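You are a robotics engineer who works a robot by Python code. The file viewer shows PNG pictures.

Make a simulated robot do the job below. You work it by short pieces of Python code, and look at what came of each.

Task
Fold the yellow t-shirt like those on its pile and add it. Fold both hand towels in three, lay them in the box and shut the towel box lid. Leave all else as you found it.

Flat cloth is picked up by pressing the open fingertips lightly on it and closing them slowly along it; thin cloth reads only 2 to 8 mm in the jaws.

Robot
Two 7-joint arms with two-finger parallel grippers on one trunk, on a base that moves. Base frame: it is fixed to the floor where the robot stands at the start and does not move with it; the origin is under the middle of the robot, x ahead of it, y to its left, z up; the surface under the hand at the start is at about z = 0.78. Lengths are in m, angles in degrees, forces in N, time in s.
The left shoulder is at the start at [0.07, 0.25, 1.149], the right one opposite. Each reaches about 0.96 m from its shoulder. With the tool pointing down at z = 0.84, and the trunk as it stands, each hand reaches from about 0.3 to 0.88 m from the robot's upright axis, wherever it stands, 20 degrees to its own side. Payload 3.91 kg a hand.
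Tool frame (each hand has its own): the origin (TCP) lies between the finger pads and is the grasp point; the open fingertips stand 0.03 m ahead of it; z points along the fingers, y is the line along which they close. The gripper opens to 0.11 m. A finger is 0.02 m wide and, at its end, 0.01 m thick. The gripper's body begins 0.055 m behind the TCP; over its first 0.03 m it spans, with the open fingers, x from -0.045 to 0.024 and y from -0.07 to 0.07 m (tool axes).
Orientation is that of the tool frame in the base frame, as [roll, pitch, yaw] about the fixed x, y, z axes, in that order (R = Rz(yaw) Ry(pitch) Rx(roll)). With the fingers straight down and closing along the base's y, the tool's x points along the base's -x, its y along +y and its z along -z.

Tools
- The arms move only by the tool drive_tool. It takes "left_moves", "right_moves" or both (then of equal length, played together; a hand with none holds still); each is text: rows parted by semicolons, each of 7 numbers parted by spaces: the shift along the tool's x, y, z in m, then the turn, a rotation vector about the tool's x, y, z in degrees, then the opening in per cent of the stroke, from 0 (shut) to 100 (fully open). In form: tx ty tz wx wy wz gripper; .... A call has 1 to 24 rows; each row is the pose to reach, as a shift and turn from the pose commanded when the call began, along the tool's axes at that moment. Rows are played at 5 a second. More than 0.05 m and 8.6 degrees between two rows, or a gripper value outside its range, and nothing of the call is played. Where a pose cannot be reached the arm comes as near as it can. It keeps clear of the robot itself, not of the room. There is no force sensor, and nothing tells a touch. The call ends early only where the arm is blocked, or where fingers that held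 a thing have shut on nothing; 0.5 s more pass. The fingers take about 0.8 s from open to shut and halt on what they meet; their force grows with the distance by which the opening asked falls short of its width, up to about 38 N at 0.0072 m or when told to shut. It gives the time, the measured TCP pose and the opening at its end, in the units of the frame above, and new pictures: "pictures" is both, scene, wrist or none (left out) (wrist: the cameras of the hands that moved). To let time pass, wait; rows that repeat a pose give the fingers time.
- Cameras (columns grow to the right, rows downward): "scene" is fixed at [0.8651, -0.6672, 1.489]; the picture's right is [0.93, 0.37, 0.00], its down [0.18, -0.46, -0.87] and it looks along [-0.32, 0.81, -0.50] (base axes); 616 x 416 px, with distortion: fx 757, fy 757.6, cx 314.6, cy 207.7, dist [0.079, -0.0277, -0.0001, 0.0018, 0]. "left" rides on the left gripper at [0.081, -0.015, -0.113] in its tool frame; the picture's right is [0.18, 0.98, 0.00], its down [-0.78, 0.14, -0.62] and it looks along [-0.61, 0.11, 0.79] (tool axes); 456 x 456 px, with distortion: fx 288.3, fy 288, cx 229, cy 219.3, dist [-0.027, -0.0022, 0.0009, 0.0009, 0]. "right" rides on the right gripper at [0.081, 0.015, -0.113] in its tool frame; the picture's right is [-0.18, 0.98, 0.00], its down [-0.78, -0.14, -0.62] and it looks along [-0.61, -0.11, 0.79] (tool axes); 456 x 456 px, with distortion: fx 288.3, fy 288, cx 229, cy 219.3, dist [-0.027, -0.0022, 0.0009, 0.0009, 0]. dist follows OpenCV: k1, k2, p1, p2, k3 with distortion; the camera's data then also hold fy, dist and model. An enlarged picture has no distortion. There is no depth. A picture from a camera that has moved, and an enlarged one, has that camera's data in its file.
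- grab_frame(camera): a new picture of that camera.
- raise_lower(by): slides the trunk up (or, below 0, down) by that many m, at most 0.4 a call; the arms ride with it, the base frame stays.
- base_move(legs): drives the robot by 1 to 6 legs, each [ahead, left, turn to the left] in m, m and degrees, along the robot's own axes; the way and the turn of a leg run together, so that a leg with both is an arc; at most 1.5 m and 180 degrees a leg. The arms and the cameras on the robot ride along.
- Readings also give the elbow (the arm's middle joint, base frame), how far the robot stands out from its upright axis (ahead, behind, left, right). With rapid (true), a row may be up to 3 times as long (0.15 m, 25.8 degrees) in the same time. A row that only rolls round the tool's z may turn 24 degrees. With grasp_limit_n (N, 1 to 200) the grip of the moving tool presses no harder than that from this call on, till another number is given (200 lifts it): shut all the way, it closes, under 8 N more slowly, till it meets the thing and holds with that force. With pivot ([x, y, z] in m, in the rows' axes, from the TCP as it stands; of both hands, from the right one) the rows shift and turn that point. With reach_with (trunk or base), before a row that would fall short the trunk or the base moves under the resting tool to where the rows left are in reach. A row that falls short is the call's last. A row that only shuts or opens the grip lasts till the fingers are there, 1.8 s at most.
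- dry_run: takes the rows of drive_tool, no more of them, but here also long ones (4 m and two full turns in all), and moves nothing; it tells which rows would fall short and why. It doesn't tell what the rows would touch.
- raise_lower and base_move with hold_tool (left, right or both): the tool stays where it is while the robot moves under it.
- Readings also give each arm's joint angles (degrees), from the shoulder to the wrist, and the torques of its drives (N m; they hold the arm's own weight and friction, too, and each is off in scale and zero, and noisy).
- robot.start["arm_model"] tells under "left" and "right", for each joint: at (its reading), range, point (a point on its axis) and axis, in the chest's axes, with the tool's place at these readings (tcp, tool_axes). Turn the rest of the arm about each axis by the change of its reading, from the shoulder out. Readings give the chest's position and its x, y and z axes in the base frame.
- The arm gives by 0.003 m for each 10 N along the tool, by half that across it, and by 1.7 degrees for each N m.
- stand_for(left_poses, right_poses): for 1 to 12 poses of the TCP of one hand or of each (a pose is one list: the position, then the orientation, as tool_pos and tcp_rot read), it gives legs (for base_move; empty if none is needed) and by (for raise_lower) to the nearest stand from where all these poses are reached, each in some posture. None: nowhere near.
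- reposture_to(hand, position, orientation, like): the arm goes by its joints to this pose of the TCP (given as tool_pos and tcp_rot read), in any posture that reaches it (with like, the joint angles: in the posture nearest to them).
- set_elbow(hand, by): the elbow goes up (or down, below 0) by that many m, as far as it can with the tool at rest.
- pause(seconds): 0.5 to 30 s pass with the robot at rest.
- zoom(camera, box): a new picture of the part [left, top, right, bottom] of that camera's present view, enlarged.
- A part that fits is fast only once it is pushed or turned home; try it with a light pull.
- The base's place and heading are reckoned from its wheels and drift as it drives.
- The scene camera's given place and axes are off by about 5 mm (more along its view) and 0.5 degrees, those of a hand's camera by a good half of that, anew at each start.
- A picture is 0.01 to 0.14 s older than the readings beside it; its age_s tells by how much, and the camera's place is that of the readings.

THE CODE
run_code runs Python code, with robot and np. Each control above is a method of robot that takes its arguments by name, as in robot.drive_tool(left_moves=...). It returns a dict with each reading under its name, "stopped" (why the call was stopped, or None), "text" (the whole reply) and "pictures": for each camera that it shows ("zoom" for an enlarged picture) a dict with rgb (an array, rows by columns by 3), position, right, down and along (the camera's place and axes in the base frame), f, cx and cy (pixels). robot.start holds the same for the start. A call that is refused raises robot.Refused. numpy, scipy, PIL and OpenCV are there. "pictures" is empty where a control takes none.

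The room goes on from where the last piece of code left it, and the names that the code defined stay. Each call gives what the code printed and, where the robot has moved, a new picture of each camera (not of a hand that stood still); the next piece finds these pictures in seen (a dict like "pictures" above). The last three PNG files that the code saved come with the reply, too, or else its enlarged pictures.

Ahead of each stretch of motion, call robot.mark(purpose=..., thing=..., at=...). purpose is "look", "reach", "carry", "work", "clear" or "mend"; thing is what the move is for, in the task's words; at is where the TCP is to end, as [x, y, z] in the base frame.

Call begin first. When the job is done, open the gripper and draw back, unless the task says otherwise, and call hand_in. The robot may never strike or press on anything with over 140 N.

Request:
begin()

```text
The code runs in /workdir/runs/start0.
clock: 0.0
left_tool_pos: [0.4799, 0.4442, 1.0903]
left_tcp_rot: [-179.9, -0.5, 180.0]
left_gripper_width: 0.1098
left_joint angles: [133.7, 75.0, -119.6, 111.0, 104.6, -98.5, 34.2]
left_joint torques: [12.81, -11.76, 9.56, -1.83, 0.02, -0.08, 0.0]
left_elbow: [0.164, 0.6319, 1.2251]
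right_tool_pos: [0.5787, -0.0034, 1.0762]
right_tcp_rot: [-179.7, -0.4, -180.0]
right_gripper_width: 0.1098
right_joint angles: [100.1, 17.3, -85.7, 89.7, -80.2, 97.6, -106.6]
right_joint torques: [26.24, 0.51, 11.28, -1.16, 0.15, -0.09, 0.1]
right_elbow: [0.452, -0.35, 1.218]
trunk travel left (down, up): [-0.584, 0.356]
robot x, y, heading: [-0.0006, -0.0006, 0.1]
stands out: [0.63, 0.29, 0.71, 0.42]
chest position: [0.0042, 0.0016, 1.1484]
chest axes: [[1.0, 0.0, -0.0037], [0.0, 1.0, -0.0016], [0.0037, 0.0016, 1.0]]
at 0 s; pictures: scene, right, left
```

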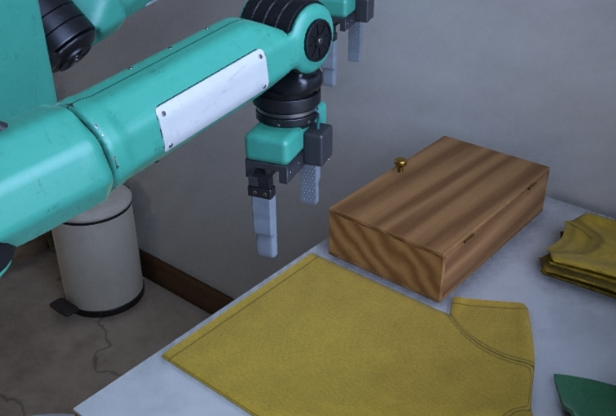

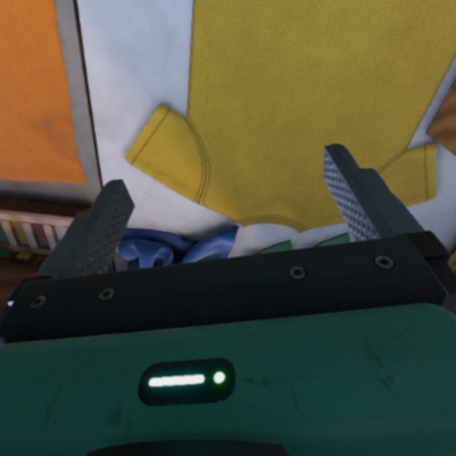

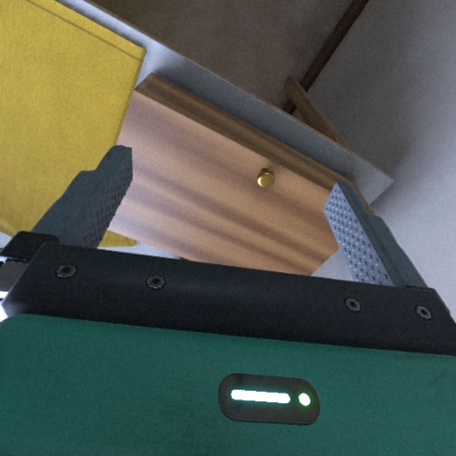

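```python
import cv2, numpy as np, json
from PIL import Image
print(robot.start.keys())
for k,v in robot.start['pictures'].items():
    print(k, {a:(b if a!='rgb' else b.shape) for a,b in v.items()})
print(robot.start['text'])
print(robot.start['arm_model'])
for k in ['scene','right','left']:
    im=robot.start['pictures'][k]['rgb']
    Image.fromarray(im).resize((im.shape[1]*2,im.shape[0]*2),Image.LANCZOS).save(f's_{k}.png')
```

```text
dict_keys(['stopped', 'text', 'clock', 'left_tool_pos', 'left_tcp_rot', 'left_gripper_width', 'left_joint angles', 'left_joint torques', 'left_elbow', 'right_tool_pos', 'right_tcp_rot', 'right_gripper_width', 'right_joint angles', 'right_joint torques', 'right_elbow', 'trunk travel left (down, up)', 'robot x, y, heading', 'stands out', 'chest position', 'chest axes', 'pictures', 'arm_model'])
scene {'position': array([ 0.8651, -0.6672,  1.489 ]), 'right': array([0.9307, 0.3657, 0.    ]), 'down': array([ 0.1812, -0.4611, -0.8686]), 'along': array([-0.3177,  0.8084, -0.4955]), 'f': 757.0, 'cx': 314.6, 'cy': 207.7, 'fy': 757.6, 'dist': array([ 0.079 , -0.0277, -0.0001,  0.0018,  0.    ]), 'model': 'radial', 'age_s': 0.099, 'rgb': (416, 616, 3)}
right {'position': array([0.4983, 0.0119, 1.1888]), 'right': array([ 0.1783,  0.9839, -0.008 ]), 'down': array([ 0.7793, -0.1362,  0.6116]), 'along': array([ 0.6006, -0.1154, -0.7911]), 'f': 288.3, 'cx': 229.0, 'cy': 219.3, 'fy': 288.0, 'dist': array([-0.027 , -0.0022,  0.0009,  0.0009,  0.    ]), 'model': 'radial', 'age_s': 0.127, 'rgb': (456, 456, 3)}
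left {'position': array([0.4005, 0.429 , 1.2033]), 'right': array([-1.78e-01,  9.84e-01, -9.00e-04]), 'down': array([0.7798, 0.1417, 0.6098]), 'along': array([ 0.6001,  0.1078, -0.7926]), 'f': 288.3, 'cx': 229.0, 'cy': 219.3, 'fy': 288.0, 'dist': array([-0.027 , -0.0022,  0.0009,  0.0009,  0.    ]), 'model': 'radial', 'age_s': 0.12, 'rgb': (456, 456, 3)}
clock: 0.0
left_tool_pos: [0.4799, 0.4442, 1.0903]
left_tcp_rot: [-179.9, -0.5, 180.0]
left_gripper_width: 0.1098
left_joint angles: [133.7, 75.0, -119.6, 111.0, 104.6, -98.5, 34.2]
left_joint torques: [12.81, -11.76, 9.56, -1.83, 0.02, -0.08, 0.0]
left_elbow: [0.164, 0.6319, 1.2251]
right_tool_pos: [0.5787, -0.0034, 1.0762]
right_tcp_rot: [-179.7, -0.4, -180.0]
right_gripper_width: 0.1098
right_joint angles: [100.1, 17.3, -85.7, 89.7, -80.2, 97.6, -106.6]
right_joint torques: [26.24, 0.51, 11.28, -1.16, 0.15, -0.09, 0.1]
right_elbow: [0.452, -0.35, 1.218]
trunk travel left (down, up): [-0.584, 0.356]
robot x, y, heading: [-0.0006, -0.0006, 0.1]
stands out: [0.63, 0.29, 0.71, 0.42]
chest position: [0.0042, 0.0016, 1.1484]
chest axes: [[1.0, 0.0, -0.0037], [0.0, 1.0, -0.0016], [0.0037, 0.0016, 1.0]]
{'left': {'at': [133.68, 75.03, -119.55, 111.02, 104.56, -98.54, 34.22], 'range': [[-66.0, 170.0], [-23.0, 147.0], [-147.0, 147.0], [2.0, 144.0], [-164.0, 164.0], [-115.0, 115.0], [-172.0, 172.0]], 'point': [[0.0658, 0.1726, 0.0008], [0.0658, 0.2482, 0.001], [0.0881, 0.3641, 0.0226], [0.1592, 0.63, 0.0777], [0.2663, 0.5805, 0.1001], [0.4721, 0.4405, 0.1371], [0.472, 0.4406, 0.0821]], 'axis': [[0.0, -1.0, -0.0016], [-0.6933, -0.0011, 0.7207], [-0.1862, -0.9658, -0.1806], [0.2597, 0.1289, -0.957], [-0.8177, 0.5565, -0.1469], [-0.5625, -0.8268, -0.0014], [0.0006, -0.0021, 1.0]], 'slides': [False, False, False, False, False, False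, False], 'tcp': [0.4719, 0.4409, -0.0529], 'tool_axes': [[-1.0, 0.0001, 0.0006], [0.0001, 1.0, 0.0021], [-0.0006, 0.0021, -1.0]]}, 'right': {'at': [100.11, 17.29, -85.69, 89.67, -80.19, 97.59, -106.61], 'range': [[-66.0, 170.0], [-23.0, 147.0], [-147.0, 147.0], [2.0, 144.0], [-164.0, 164.0], [-115.0, 115.0], [-172.0, 172.0]], 'point': [[0.0658, -0.1762, 0.0003], [0.0658, -0.2518, 0.0002], [0.1785, -0.2875, 0.0206], [0.4471, -0.3517, 0.071], [0.4994, -0.2453, 0.0897], [0.5708, -0.0062, 0.1223], [0.5708, -0.0064, 0.0673]], 'axis': [[0.0, -1.0, -0.0016], [0.1791, 0.0015, -0.9838], [0.9394, -0.2974, 0.1705], [-0.2005, -0.0733, 0.9769], [0.2835, 0.9502, 0.1295], [-0.9582, 0.286, -0.0009], [0.0, -0.0028, -1.0]], 'slides': [False, False, False, False, False, False, False], 'tcp': [0.5708, -0.0067, -0.0677], 'tool_axes': [[-1.0, 0.0002, 0.0], [0.0002, 1.0, -0.0028], [0.0, -0.0028, -1.0]]}}
at 0 s; pictures: s_scene.png, s_right.png, s_left.png
```

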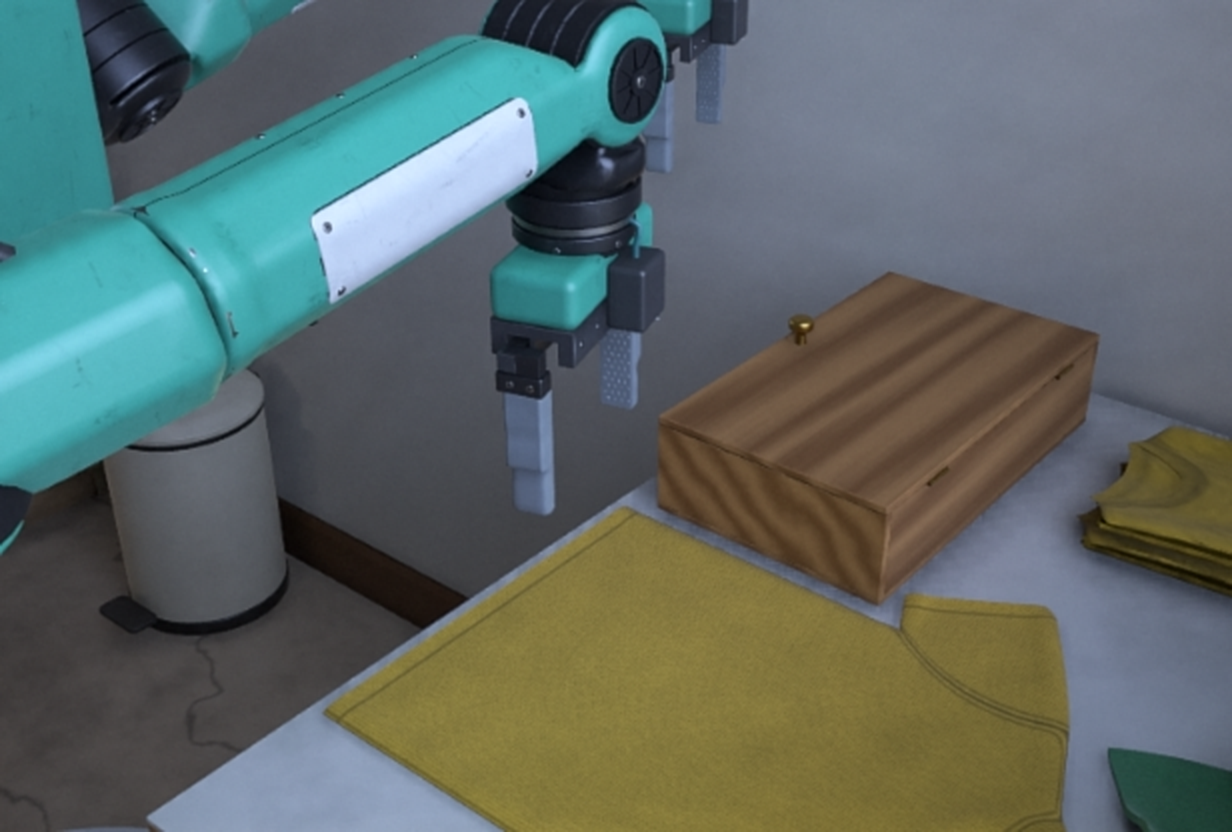

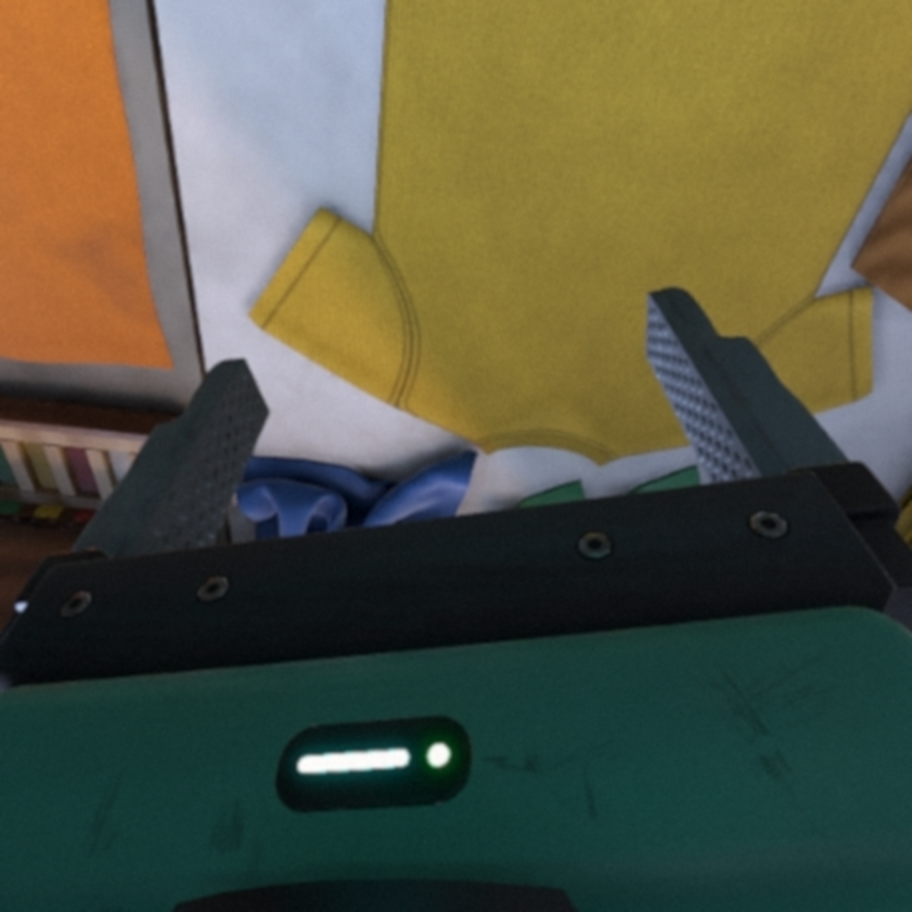

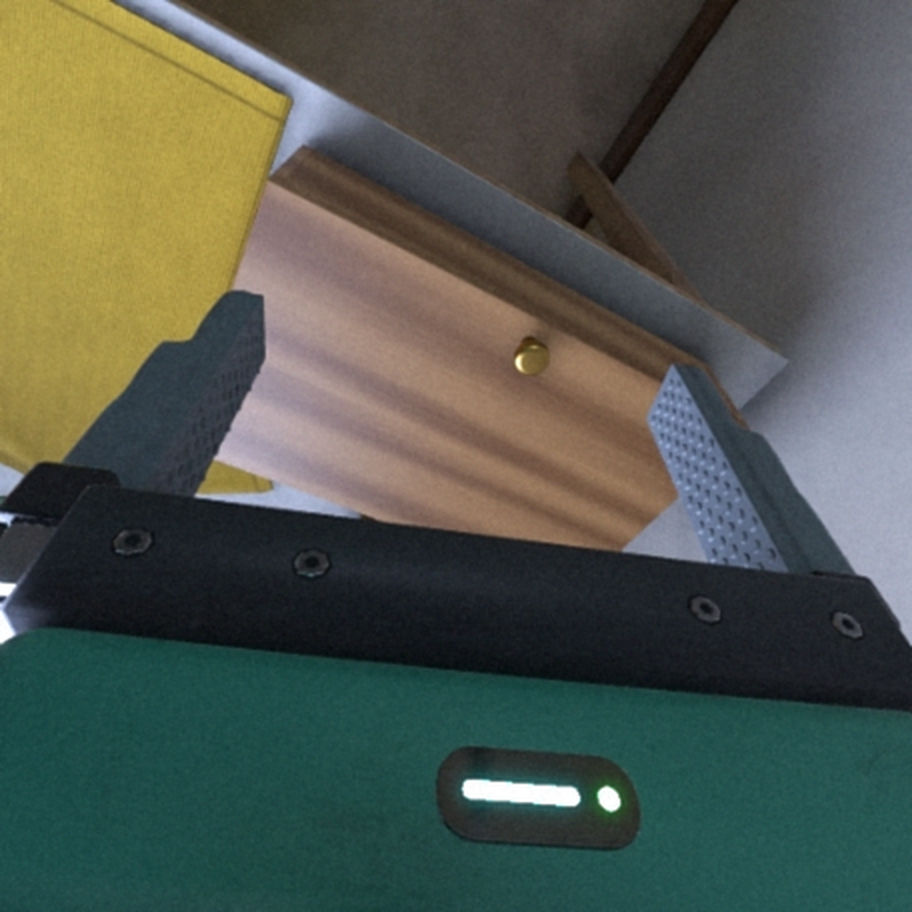

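```python
from scipy.spatial.transform import Rotation as Rot
def camK(p):
    K=np.array([[p['f'],0,p['cx']],[0,p.get('fy',p['f']),p['cy']],[0,0,1.]])
    d=np.array(p.get('dist',np.zeros(5)),float) if p.get('dist') is not None else np.zeros(5)
    R=np.array([p['right'],p['down'],p['along']],float)
    return K,d,R,np.array(p['position'],float)
def proj(p,P):
    K,d,R,c=camK(p)
    Q=(np.atleast_2d(P)-c)@R.T
    z=Q[:,2]; x=Q[:,0]/z; y=Q[:,1]/z
    r2=x*x+y*y
    f=1+d[0]*r2+d[1]*r2**2+d[4]*r2**3
    xd=x*f+2*d[2]*x*y+d[3]*(r2+2*x*x); yd=y*f+d[2]*(r2+2*y*y)+2*d[3]*x*y
    uv=np.stack([K[0,0]*xd+K[0,2],K[1,1]*yd+K[1,2]],1)
    uv[(z<0.01)|(r2>2.2)]=-1000
    return uv
def ray(p,uv):
    K,d,R,c=camK(p)
    n=cv2.undistortPoints(np.array(uv,float).reshape(-1,1,2),K,d).reshape(-1,2)
    v=np.c_[n,np.ones(len(n))]@R
    return c,v/np.linalg.norm(v,axis=1,keepdims=True)
def unp(p,uv,z=0.78):
    c,v=ray(p,uv)
    t=(z-c[2])/v[:,2]
    r=c+v*t[:,None]
    return r[0] if np.ndim(uv)==1 else r
def tri(obs):
    A=np.zeros((3,3));b=np.zeros(3);L=[]
    for p,uv in obs:
        c,v=ray(p,uv);v=v[0];M=np.eye(3)-np.outer(v,v);A+=M;b+=M@c;L.append((M,c))
    X=np.linalg.solve(A,b)
    return X,[round(float(np.linalg.norm(M@(X-c))),4) for M,c in L]
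def ortho(p,xr=(0.2,1.4),yr=(-0.9,0.9),z=0.78,res=0.002,grid=0.1,name=None):
    xs=np.arange(xr[1],xr[0],-res); ys=np.arange(yr[1],yr[0],-res)
    X,Y=np.meshgrid(xs,ys,indexing='ij')
    uv=proj(p,np.c_[X.ravel(),Y.ravel(),np.full(X.size,z)]).astype(np.float32)
    im=cv2.remap(p['rgb'],uv[:,0].reshape(X.shape),uv[:,1].reshape(X.shape),cv2.INTER_CUBIC)
    im=np.ascontiguousarray(im)
    if grid:
        ov=im.copy()
        for x in np.arange(np.ceil(xr[0]/grid)*grid,xr[1],grid):
            r=int(round((xr[1]-x)/res)); cv2.line(ov,(0,r),(im.shape[1],r),(255,255,255),1); cv2.putText(im,f'{x:.2f}',(2,r-2),0,0.4,(255,60,60),1);cv2.putText(ov,f'{x:.2f}',(2,r-2),0,0.4,(255,60,60),1)
        for y in np.arange(np.ceil(yr[0]/grid)*grid,yr[1],grid):
            c=int(round((yr[1]-y)/res)); cv2.line(ov,(c,0),(c,im.shape[0]),(255,255,255),1); cv2.putText(im,f'{y:.2f}',(c+2,12),0,0.4,(255,60,60),1);cv2.putText(ov,f'{y:.2f}',(c+2,12),0,0.4,(255,60,60),1)
        im=cv2.addWeighted(im,0.75,ov,0.25,0)
    if name: Image.fromarray(im).save(name)
    return im
def big(p,name,s=2,box=None):
    im=p['rgb']
    if box: im=im[box[1]:box[3],box[0]:box[2]]
    Image.fromarray(im).resize((int(im.shape[1]*s),int(im.shape[0]*s)),Image.LANCZOS).save(name)
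P0=robot.start['pictures']
for k in P0: ortho(P0[k],xr=(0.1,1.5),yr=(-1.0,1.0),name=f'o_{k}.png')
```

```text
at 0 s; pictures: o_scene.png, o_right.png, o_left.png
```

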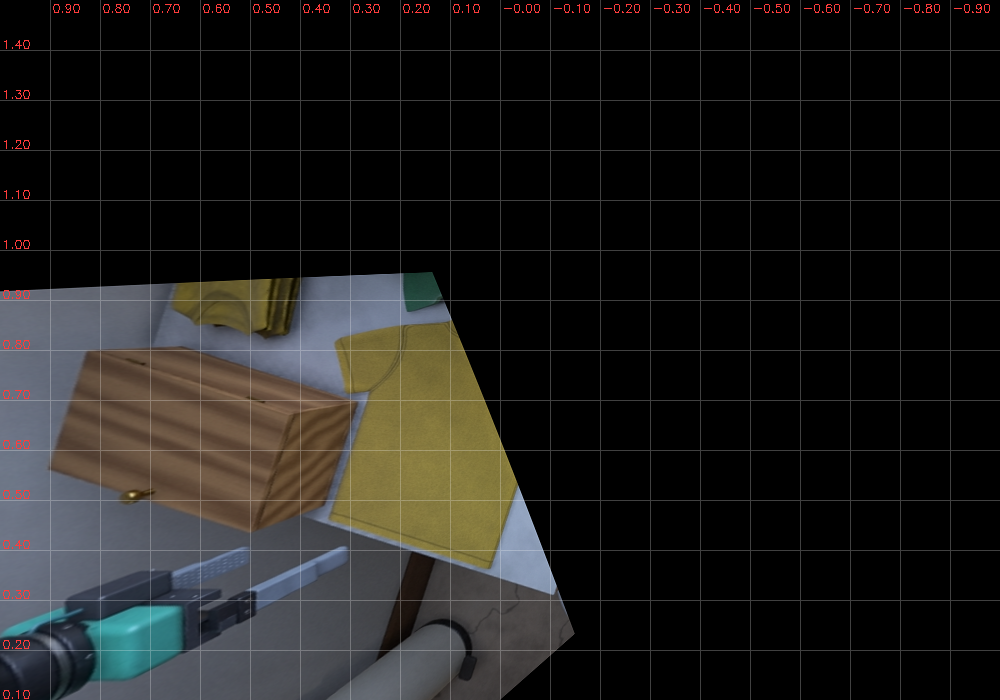

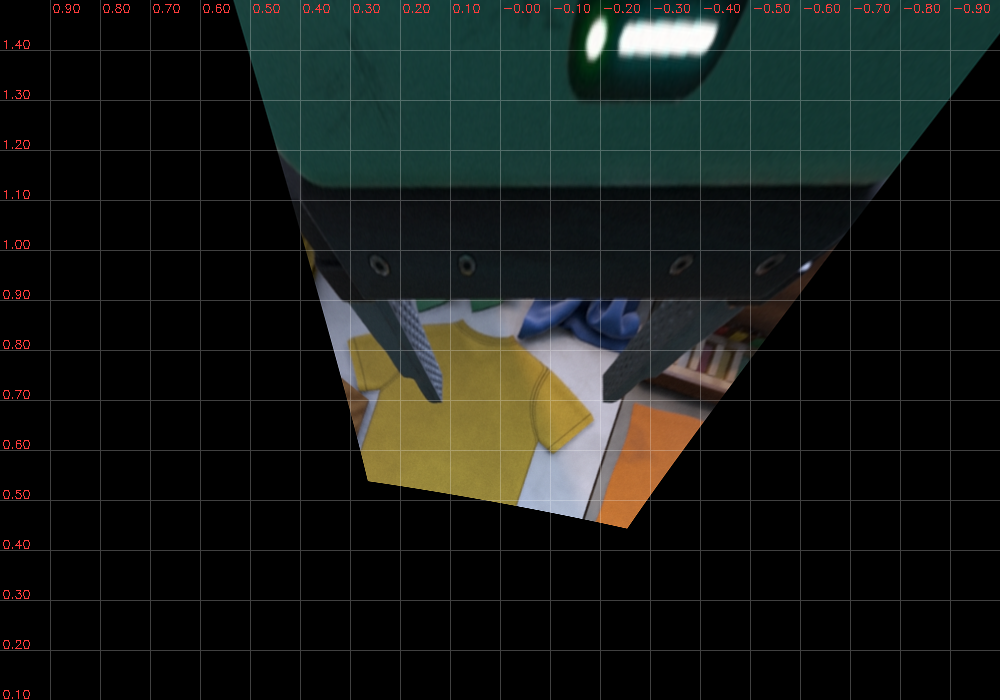

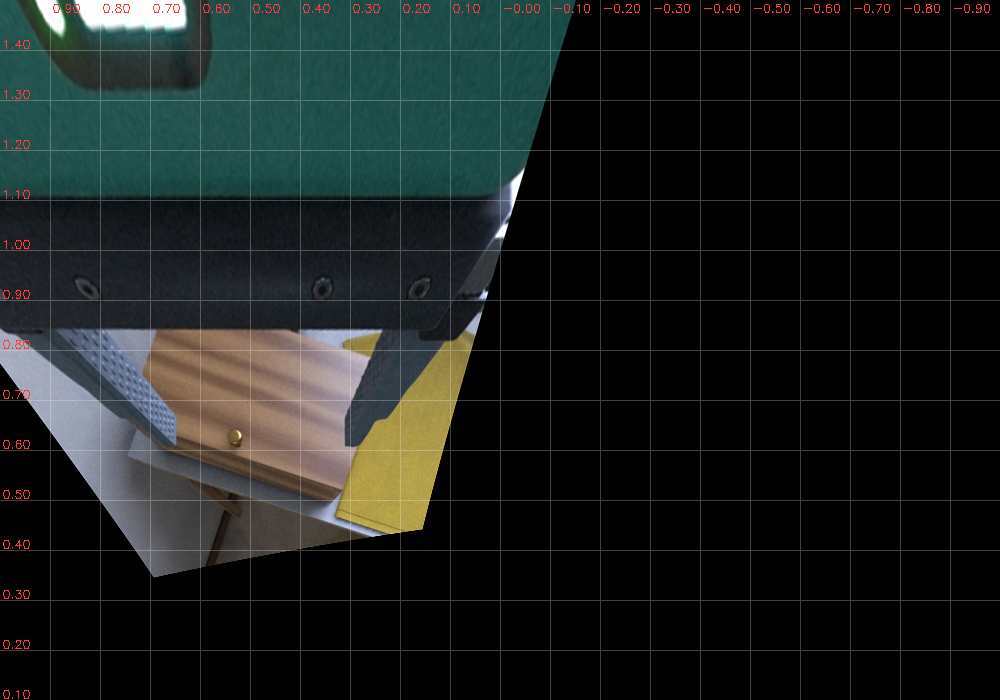

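```python
z1=robot.zoom(camera='scene',box=[500,190,616,320]); Image.fromarray(z1['pictures']['zoom']['rgb']).save('z1.png')
print({a:(b if a!='rgb' else b.shape) for a,b in z1['pictures']['zoom'].items()})
z2=robot.zoom(camera='scene',box=[310,120,570,320]); Image.fromarray(z2['pictures']['zoom']['rgb']).save('z2.png')
z3=robot.zoom(camera='right',box=[0,130,200,330]); Image.fromarray(z3['pictures']['zoom']['rgb']).save('z3.png')
```

```text
{'position': array([ 0.8651, -0.6672,  1.489 ]), 'right': array([0.9307, 0.3657, 0.    ]), 'down': array([ 0.1812, -0.4611, -0.8686]), 'along': array([-0.3177,  0.8084, -0.4955]), 'f': 2447.5, 'cx': -391.4, 'cy': 56.8, 'age_s': 0.099, 'rgb': (417, 616, 3)}
at 0 s; pictures: z1.png, z2.png, z3.png
```

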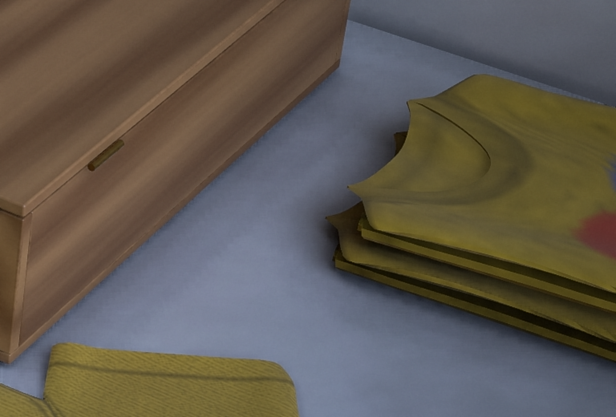

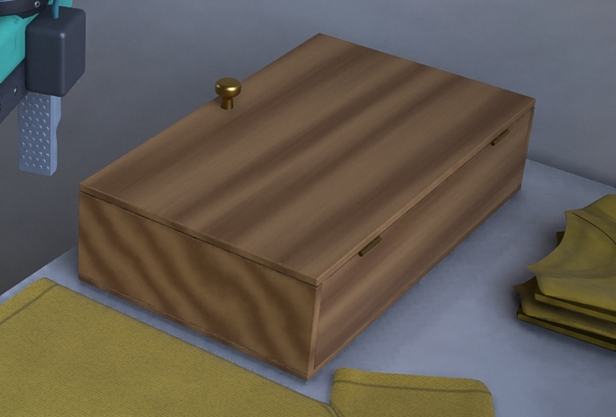

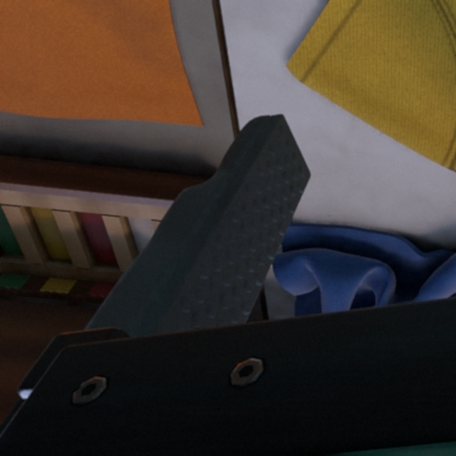

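```python
from scipy.spatial.transform import Slerp
R0=np.diag([-1.,1,-1])
def Rz(a): return Rot.from_euler('z',a,degrees=True).as_matrix()
def Ry(a): return Rot.from_euler('y',a,degrees=True).as_matrix()
def Rx(a): return Rot.from_euler('x',a,degrees=True).as_matrix()
def ori(yaw=0,pitch=0,roll=0): return Rz(yaw)@Ry(-pitch)@Rx(roll)@R0
def rpy(R): return Rot.from_matrix(R).as_euler('xyz',degrees=True)
def meas(r,h): return np.array(r[h+'_tool_pos'],float),Rot.from_euler('xyz',r[h+'_tcp_rot'],degrees=True).as_matrix()
last=robot.start
cmd={}
def sync(h,g=None):
    p,R=meas(last,h); cmd[h]=[p,R,cmd[h][2] if g is None else g]
sync('left',100);sync('right',100)
def ang(Ra,Rb): return np.degrees(Rot.from_matrix(Ra.T@Rb).magnitude())
def seg(a,b,n):
    s=Slerp([0,1],Rot.from_matrix([a[1],b[1]]))
    return [[np.array(a[0])*(1-t)+np.array(b[0])*t,s(t).as_matrix(),a[2]*(1-t)+b[2]*t] for t in np.arange(1,n+1)/n]
def need(a,b,step=0.045,dstep=8): return max(1,int(np.ceil(max(np.linalg.norm(np.array(a[0])-np.array(b[0]))/step,ang(a[1],b[1])/dstep)-1e-6)))
def plan(wl=None,wr=None,step=0.045,dstep=8,ns=None):
    W={h:w for h,w in (('left',wl),('right',wr)) if w}
    out={h:[] for h in W}; cur={h:cmd[h] for h in W}
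    for i in range(len(next(iter(W.values())))):
        st=step[i] if isinstance(step,(list,tuple)) else step
        n=max(need(cur[h],W[h][i],st,dstep) for h in W)
        if ns and ns[i]: n=max(n,ns[i])
        for h in W: out[h]+=seg(cur[h],W[h][i],n); cur[h]=W[h][i]
    return out
def rows(h,ps,base=None):
    p0,Rr,_=base or cmd[h]
    return '; '.join(' '.join(f'{v:.5f}' for v in list(Rr.T@(np.array(p)-p0))+list(Rot.from_matrix(Rr.T@R).as_rotvec(degrees=True))+[min(100,max(0,g))]) for p,R,g in ps)
def status(r=None):
    r=r or last
    for h in ('left','right'):
        p,R=meas(r,h)
        print(h,'pos',p.round(4),'err',((p-cmd[h][0])*1000).round(1),'angerr %.1f'%ang(R,cmd[h][1]),'w',r[h+'_gripper_width'],'elb',r[h+'_elbow'],'q',r[h+'_joint angles'])
    print('t',r['clock'],'base',r['robot x, y, heading'],'chest',r['chest position'],'stopped',r['stopped'])
def play(out,pictures='none',verbose=True,**kw):
    global last
    n=len(next(iter(out.values()))); k=int(np.ceil(n/24)); edges=np.linspace(0,n,k+1).round().astype(int)
    for a,b in zip(edges[:-1],edges[1:]):
        args={h+'_moves':rows(h,out[h][a:b]) for h in out}
        r=robot.drive_tool(**args,pictures=pictures if b==n else 'none',**kw); last=r
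        for h in out: cmd[h]=list(out[h][b-1])
        if r['stopped']:
            print('STOPPED',r['text']); break
    if verbose: status(r)
    return r
def dry(out):
    n=len(next(iter(out.values()))); idx=np.unique(np.linspace(0,n-1,min(n,24)).round().astype(int))
    r=robot.dry_run(**{h+'_moves':rows(h,[out[h][i] for i in idx]) for h in out}); print(n,'rows:',r['text']); return r
o=plan([[np.array([0.72,0.50,1.15]),ori(-10,12),100]],[[np.array([0.36,-0.38,1.28]),ori(-25,0),100]])
r=dry(o)
```

```text
11 rows: every row is in reach
at 0 s; pictures: scene
```

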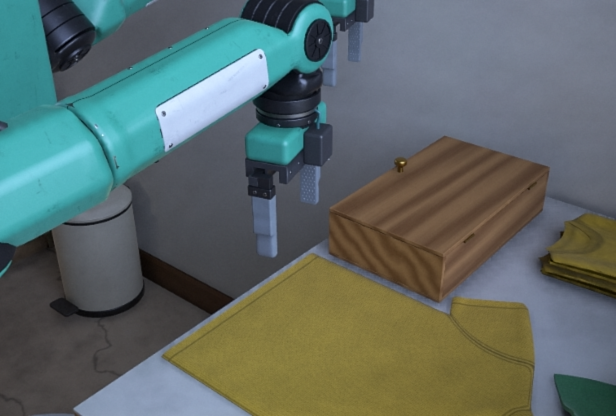

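```python
robot.mark(purpose='look',thing='pile of t-shirts and hand towels',at=[0.72,0.50,1.15])
r=play(o,pictures='both')
P1=r['pictures']
big(P1['left'],'a.png');big(P1['right'],'b.png')
ortho(P1['right'],xr=(0.0,1.3),yr=(-1.3,0.4),name='c.png');
```

```text
left pos [0.7185 0.499  1.1523] err [-1.5 -1.   2.3] angerr 0.1 w 0.1098 elb [0.3111, 0.541, 1.281] q [120.5, 49.2, -115.2, 60.8, 107.8, -86.2, -1.3]
right pos [ 0.3577 -0.3809  1.2808] err [-2.3 -0.9  0.8] angerr 0.2 w 0.1098 elb [0.125, -0.6171, 1.2989] q [163.2, 68.9, -119.2, 114.8, -50.2, 115.7, -106.5]
t 3.6 base [-0.0006, -0.0006, 0.1] chest [0.0034, 0.0001, 1.1485] stopped None
at 4 s; pictures: scene, right, left, a.png, b.png, c.png
```

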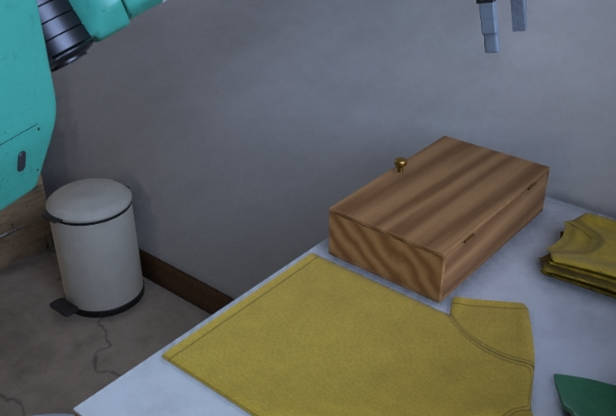

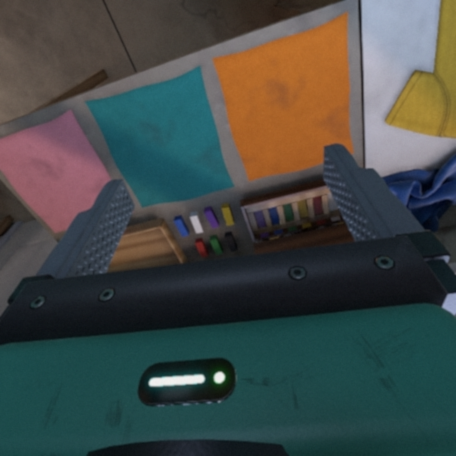

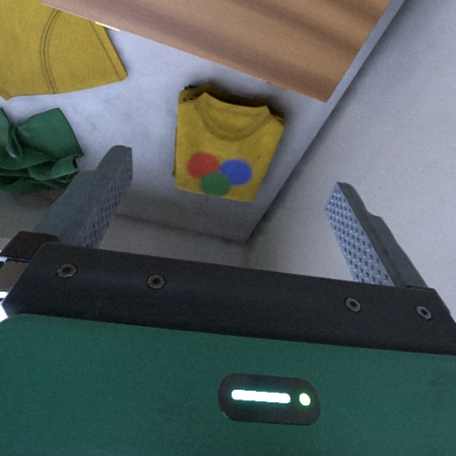

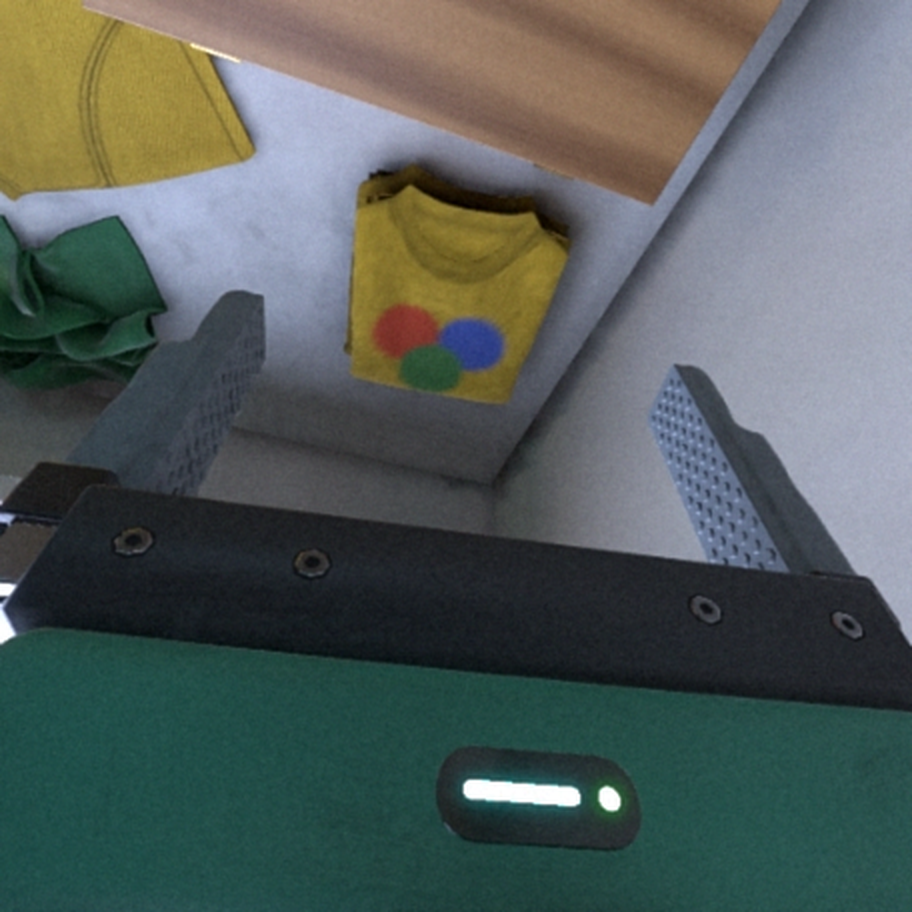

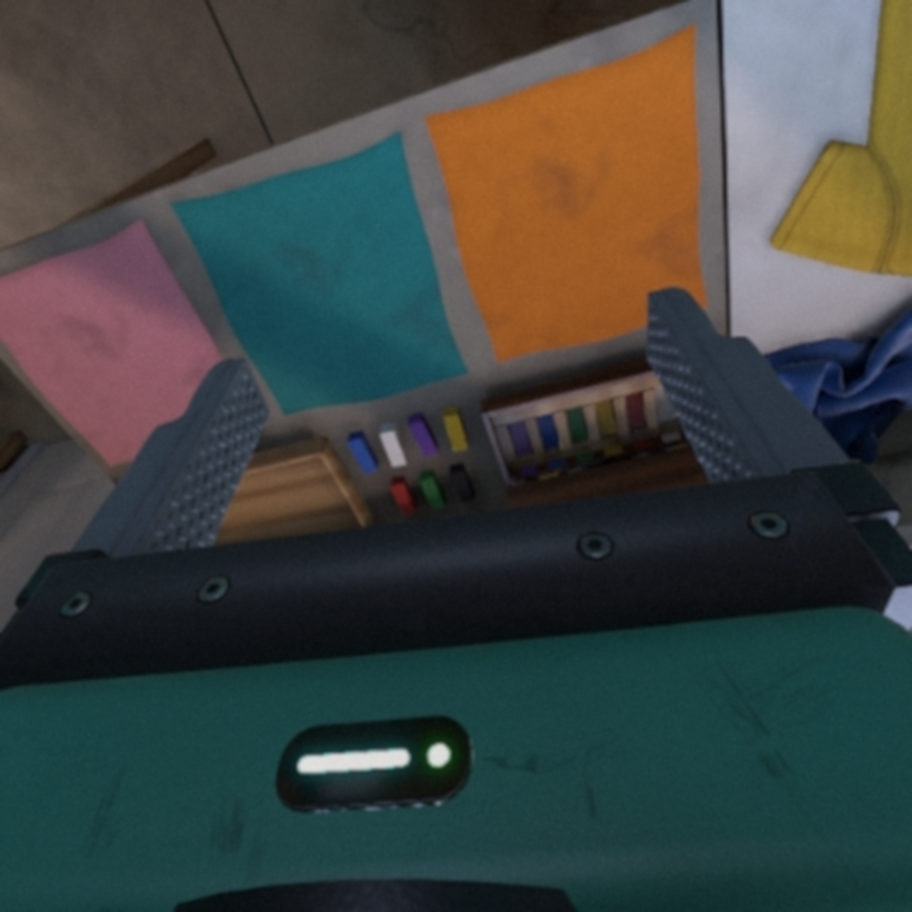

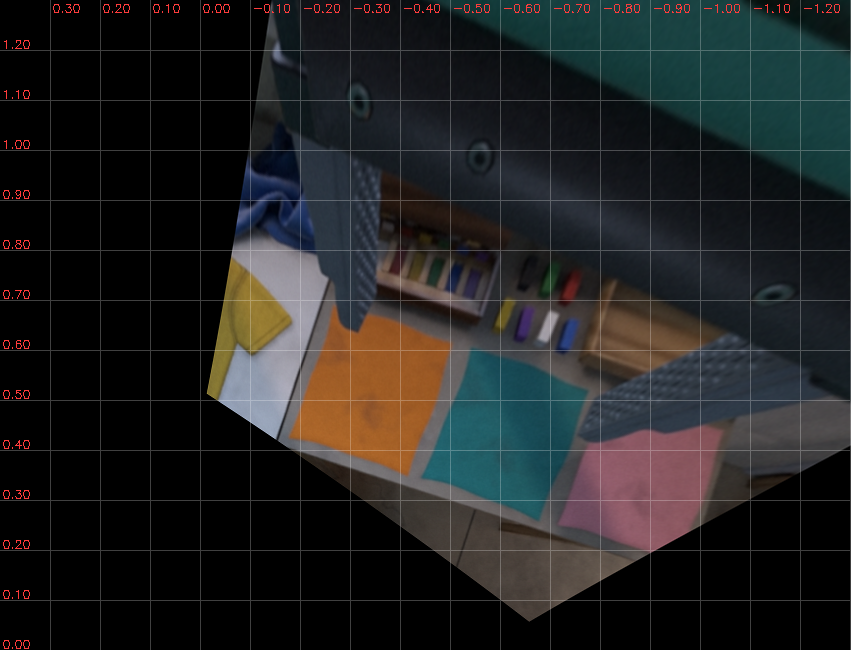

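```python
def zoom(cam,box,name=None,s=1):
    z=robot.zoom(camera=cam,box=box)['pictures']['zoom']
    if name: big(z,name,s)
    return z
Zpile=zoom('left',[160,70,300,210],'z1.png',2)
Zg=zoom('left',[0,90,120,210],'z2.png',2)
Zb=zoom('right',[356,140,456,240],'z3.png',2)
```

```text
at 4 s; pictures: z1.png, z2.png, z3.png
```

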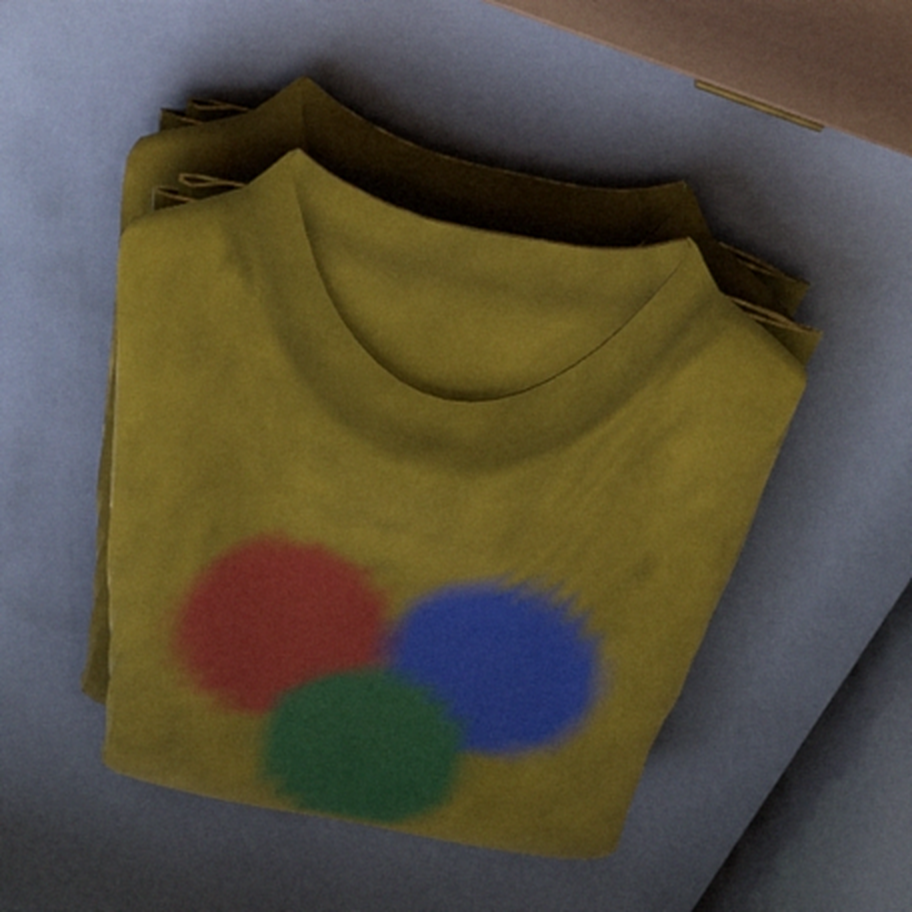

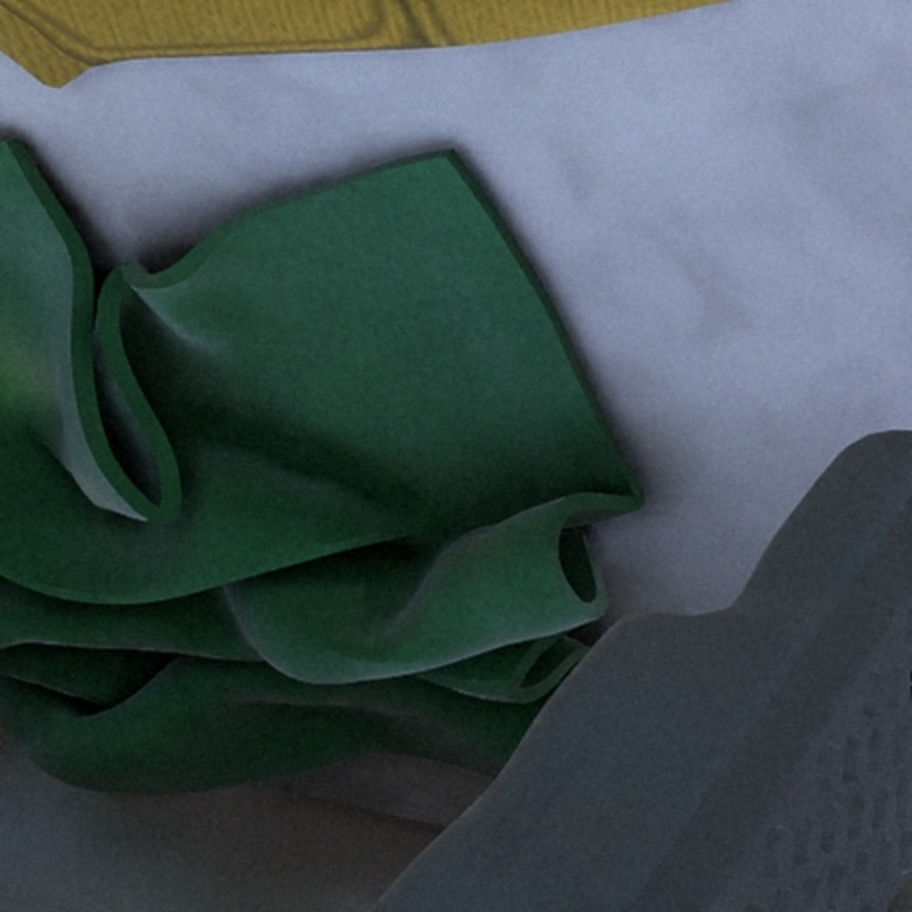

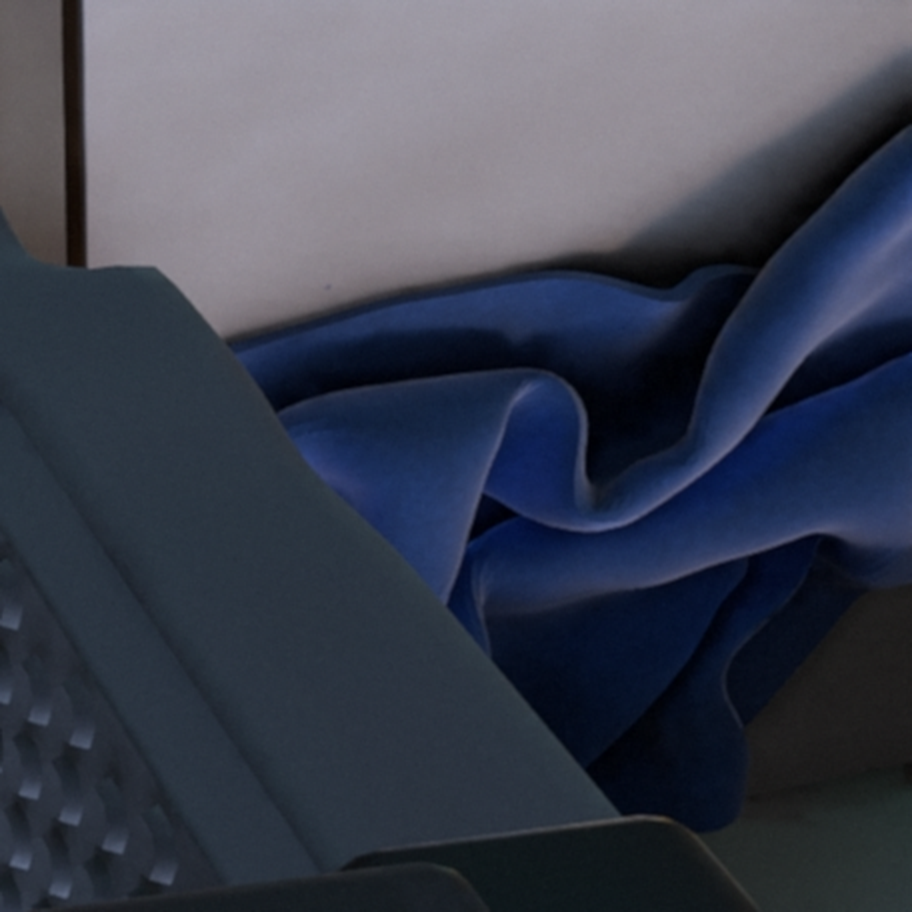

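```python
Z=zoom('right',[200,0,380,190],'z1.png',2)
Z=zoom('scene',[536,358,616,416],'z2.png',1.5)
Zps=zoom('scene',[526,205,616,305],'z3.png',2)
```

```text
at 4 s; pictures: z1.png, z2.png, z3.png
```

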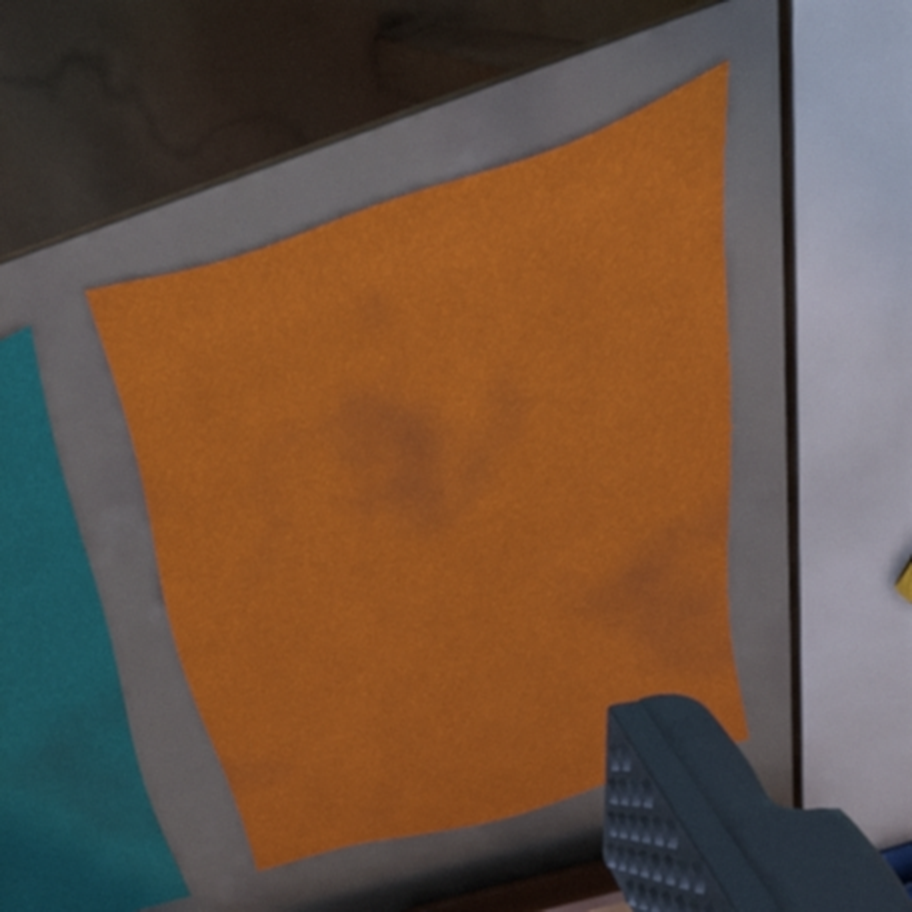

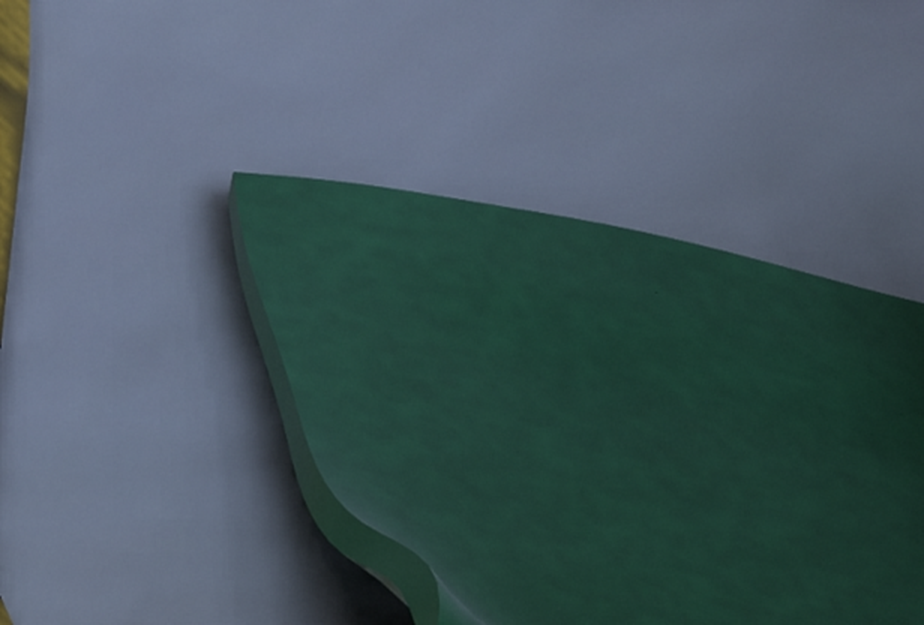

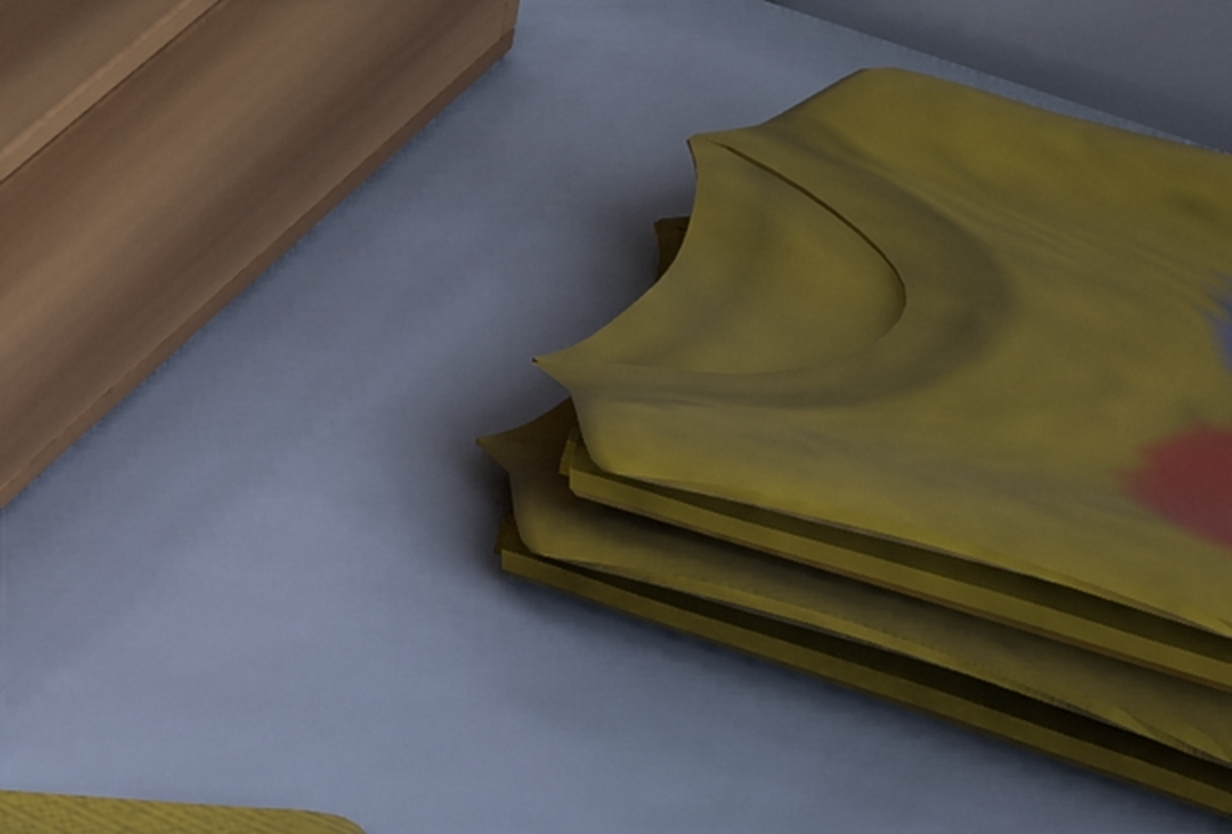

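```python
h=lambda a,b:(a/2-0.25,b/2-0.25)
print('collar1',tri([(Zpile,h(298,150)),(Zps,h(535,360))]))
print('collar2',tri([(Zpile,h(692,238)),(Zps,h(690,138))]))
print('low collar',tri([(Zpile,h(303,77)),(Zps,h(478,440))]))
print('hem L',tri([(P0['left'],h(292,98)),(P0['scene'],h(627,507))]))
print('sleeve L far',tri([(P1['left'],h(254,157)),(P0['scene'],h(1052,607)),(P0['right'],h(873,397))]))
print('knob',tri([(P0['left'],h(532,358)),(P0['scene'],h(800,320))]))
print('box front right top',tri([(P0['left'],h(270,180)),(P0['scene'],h(659,416))]))
print('box back right top',tri([(P1['left'],h(84,7)),(P0['scene'],h(887,508)),(P0['right'],h(853,266))]))
print('box back left top',tri([(P1['left'],h(655,205)),(P0['scene'],h(1098,335)),(P0['left'],h(622,551))]))
print('sleeve R',tri([(P0['right'],h(250,316)),(P1['right'],h(771,243))]))
print('sleeve R2',tri([(P0['right'],h(323,208)),(P1['right'],h(832,141))]))
a=unp(P0['scene'],h(148,820)); b=unp(P0['left'],h(790,358)); print(a,b,np.degrees(np.arctan2(b[0]-a[0],b[1]-a[1])))
print('table far left',unp(P1['left'],h(492,484)),unp(P1['left'],h(235,427)))
```

```text
collar1 (array([0.82948763, 0.44981042, 0.81153943]), [0.0022, 0.0022])
collar2 (array([0.84900292, 0.54592629, 0.81292207]), [0.0025, 0.0025])
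low collar (array([0.82145662, 0.44964868, 0.79099183]), [0.0022, 0.0022])
hem L (array([0.46786628, 0.33368085, 0.78577367]), [0.0013, 0.0013])
sleeve L far (array([0.82205838, 0.31595479, 0.78336944]), [0.0045, 0.0068, 0.0084])
knob (array([0.56386433, 0.50377592, 0.9002205 ]), [0.0021, 0.0021])
box front right top (array([0.49390847, 0.34258545, 0.87530486]), [0.0001, 0.0001])
box back right top (array([0.69230442, 0.25944392, 0.85048305]), [0.0122, 0.0304, 0.0364])
box back left top (array([0.80156712, 0.64312065, 0.85118462]), [0.0229, 0.014, 0.027])
sleeve R (array([ 0.65873297, -0.18309236,  0.78336967]), [0.0017, 0.0017])
sleeve R2 (array([ 0.59205875, -0.10236597,  0.78267495]), [0.0016, 0.0016])
[ 0.3142115  -0.10783947  0.78      ] [0.58609577 0.74563505 0.78      ] 17.66988545237408
table far left [1.26070367 0.53219557 0.78      ] [1.15688591 0.20493244 0.78      ]
at 4 s; pictures: none, as the robot has not moved
```

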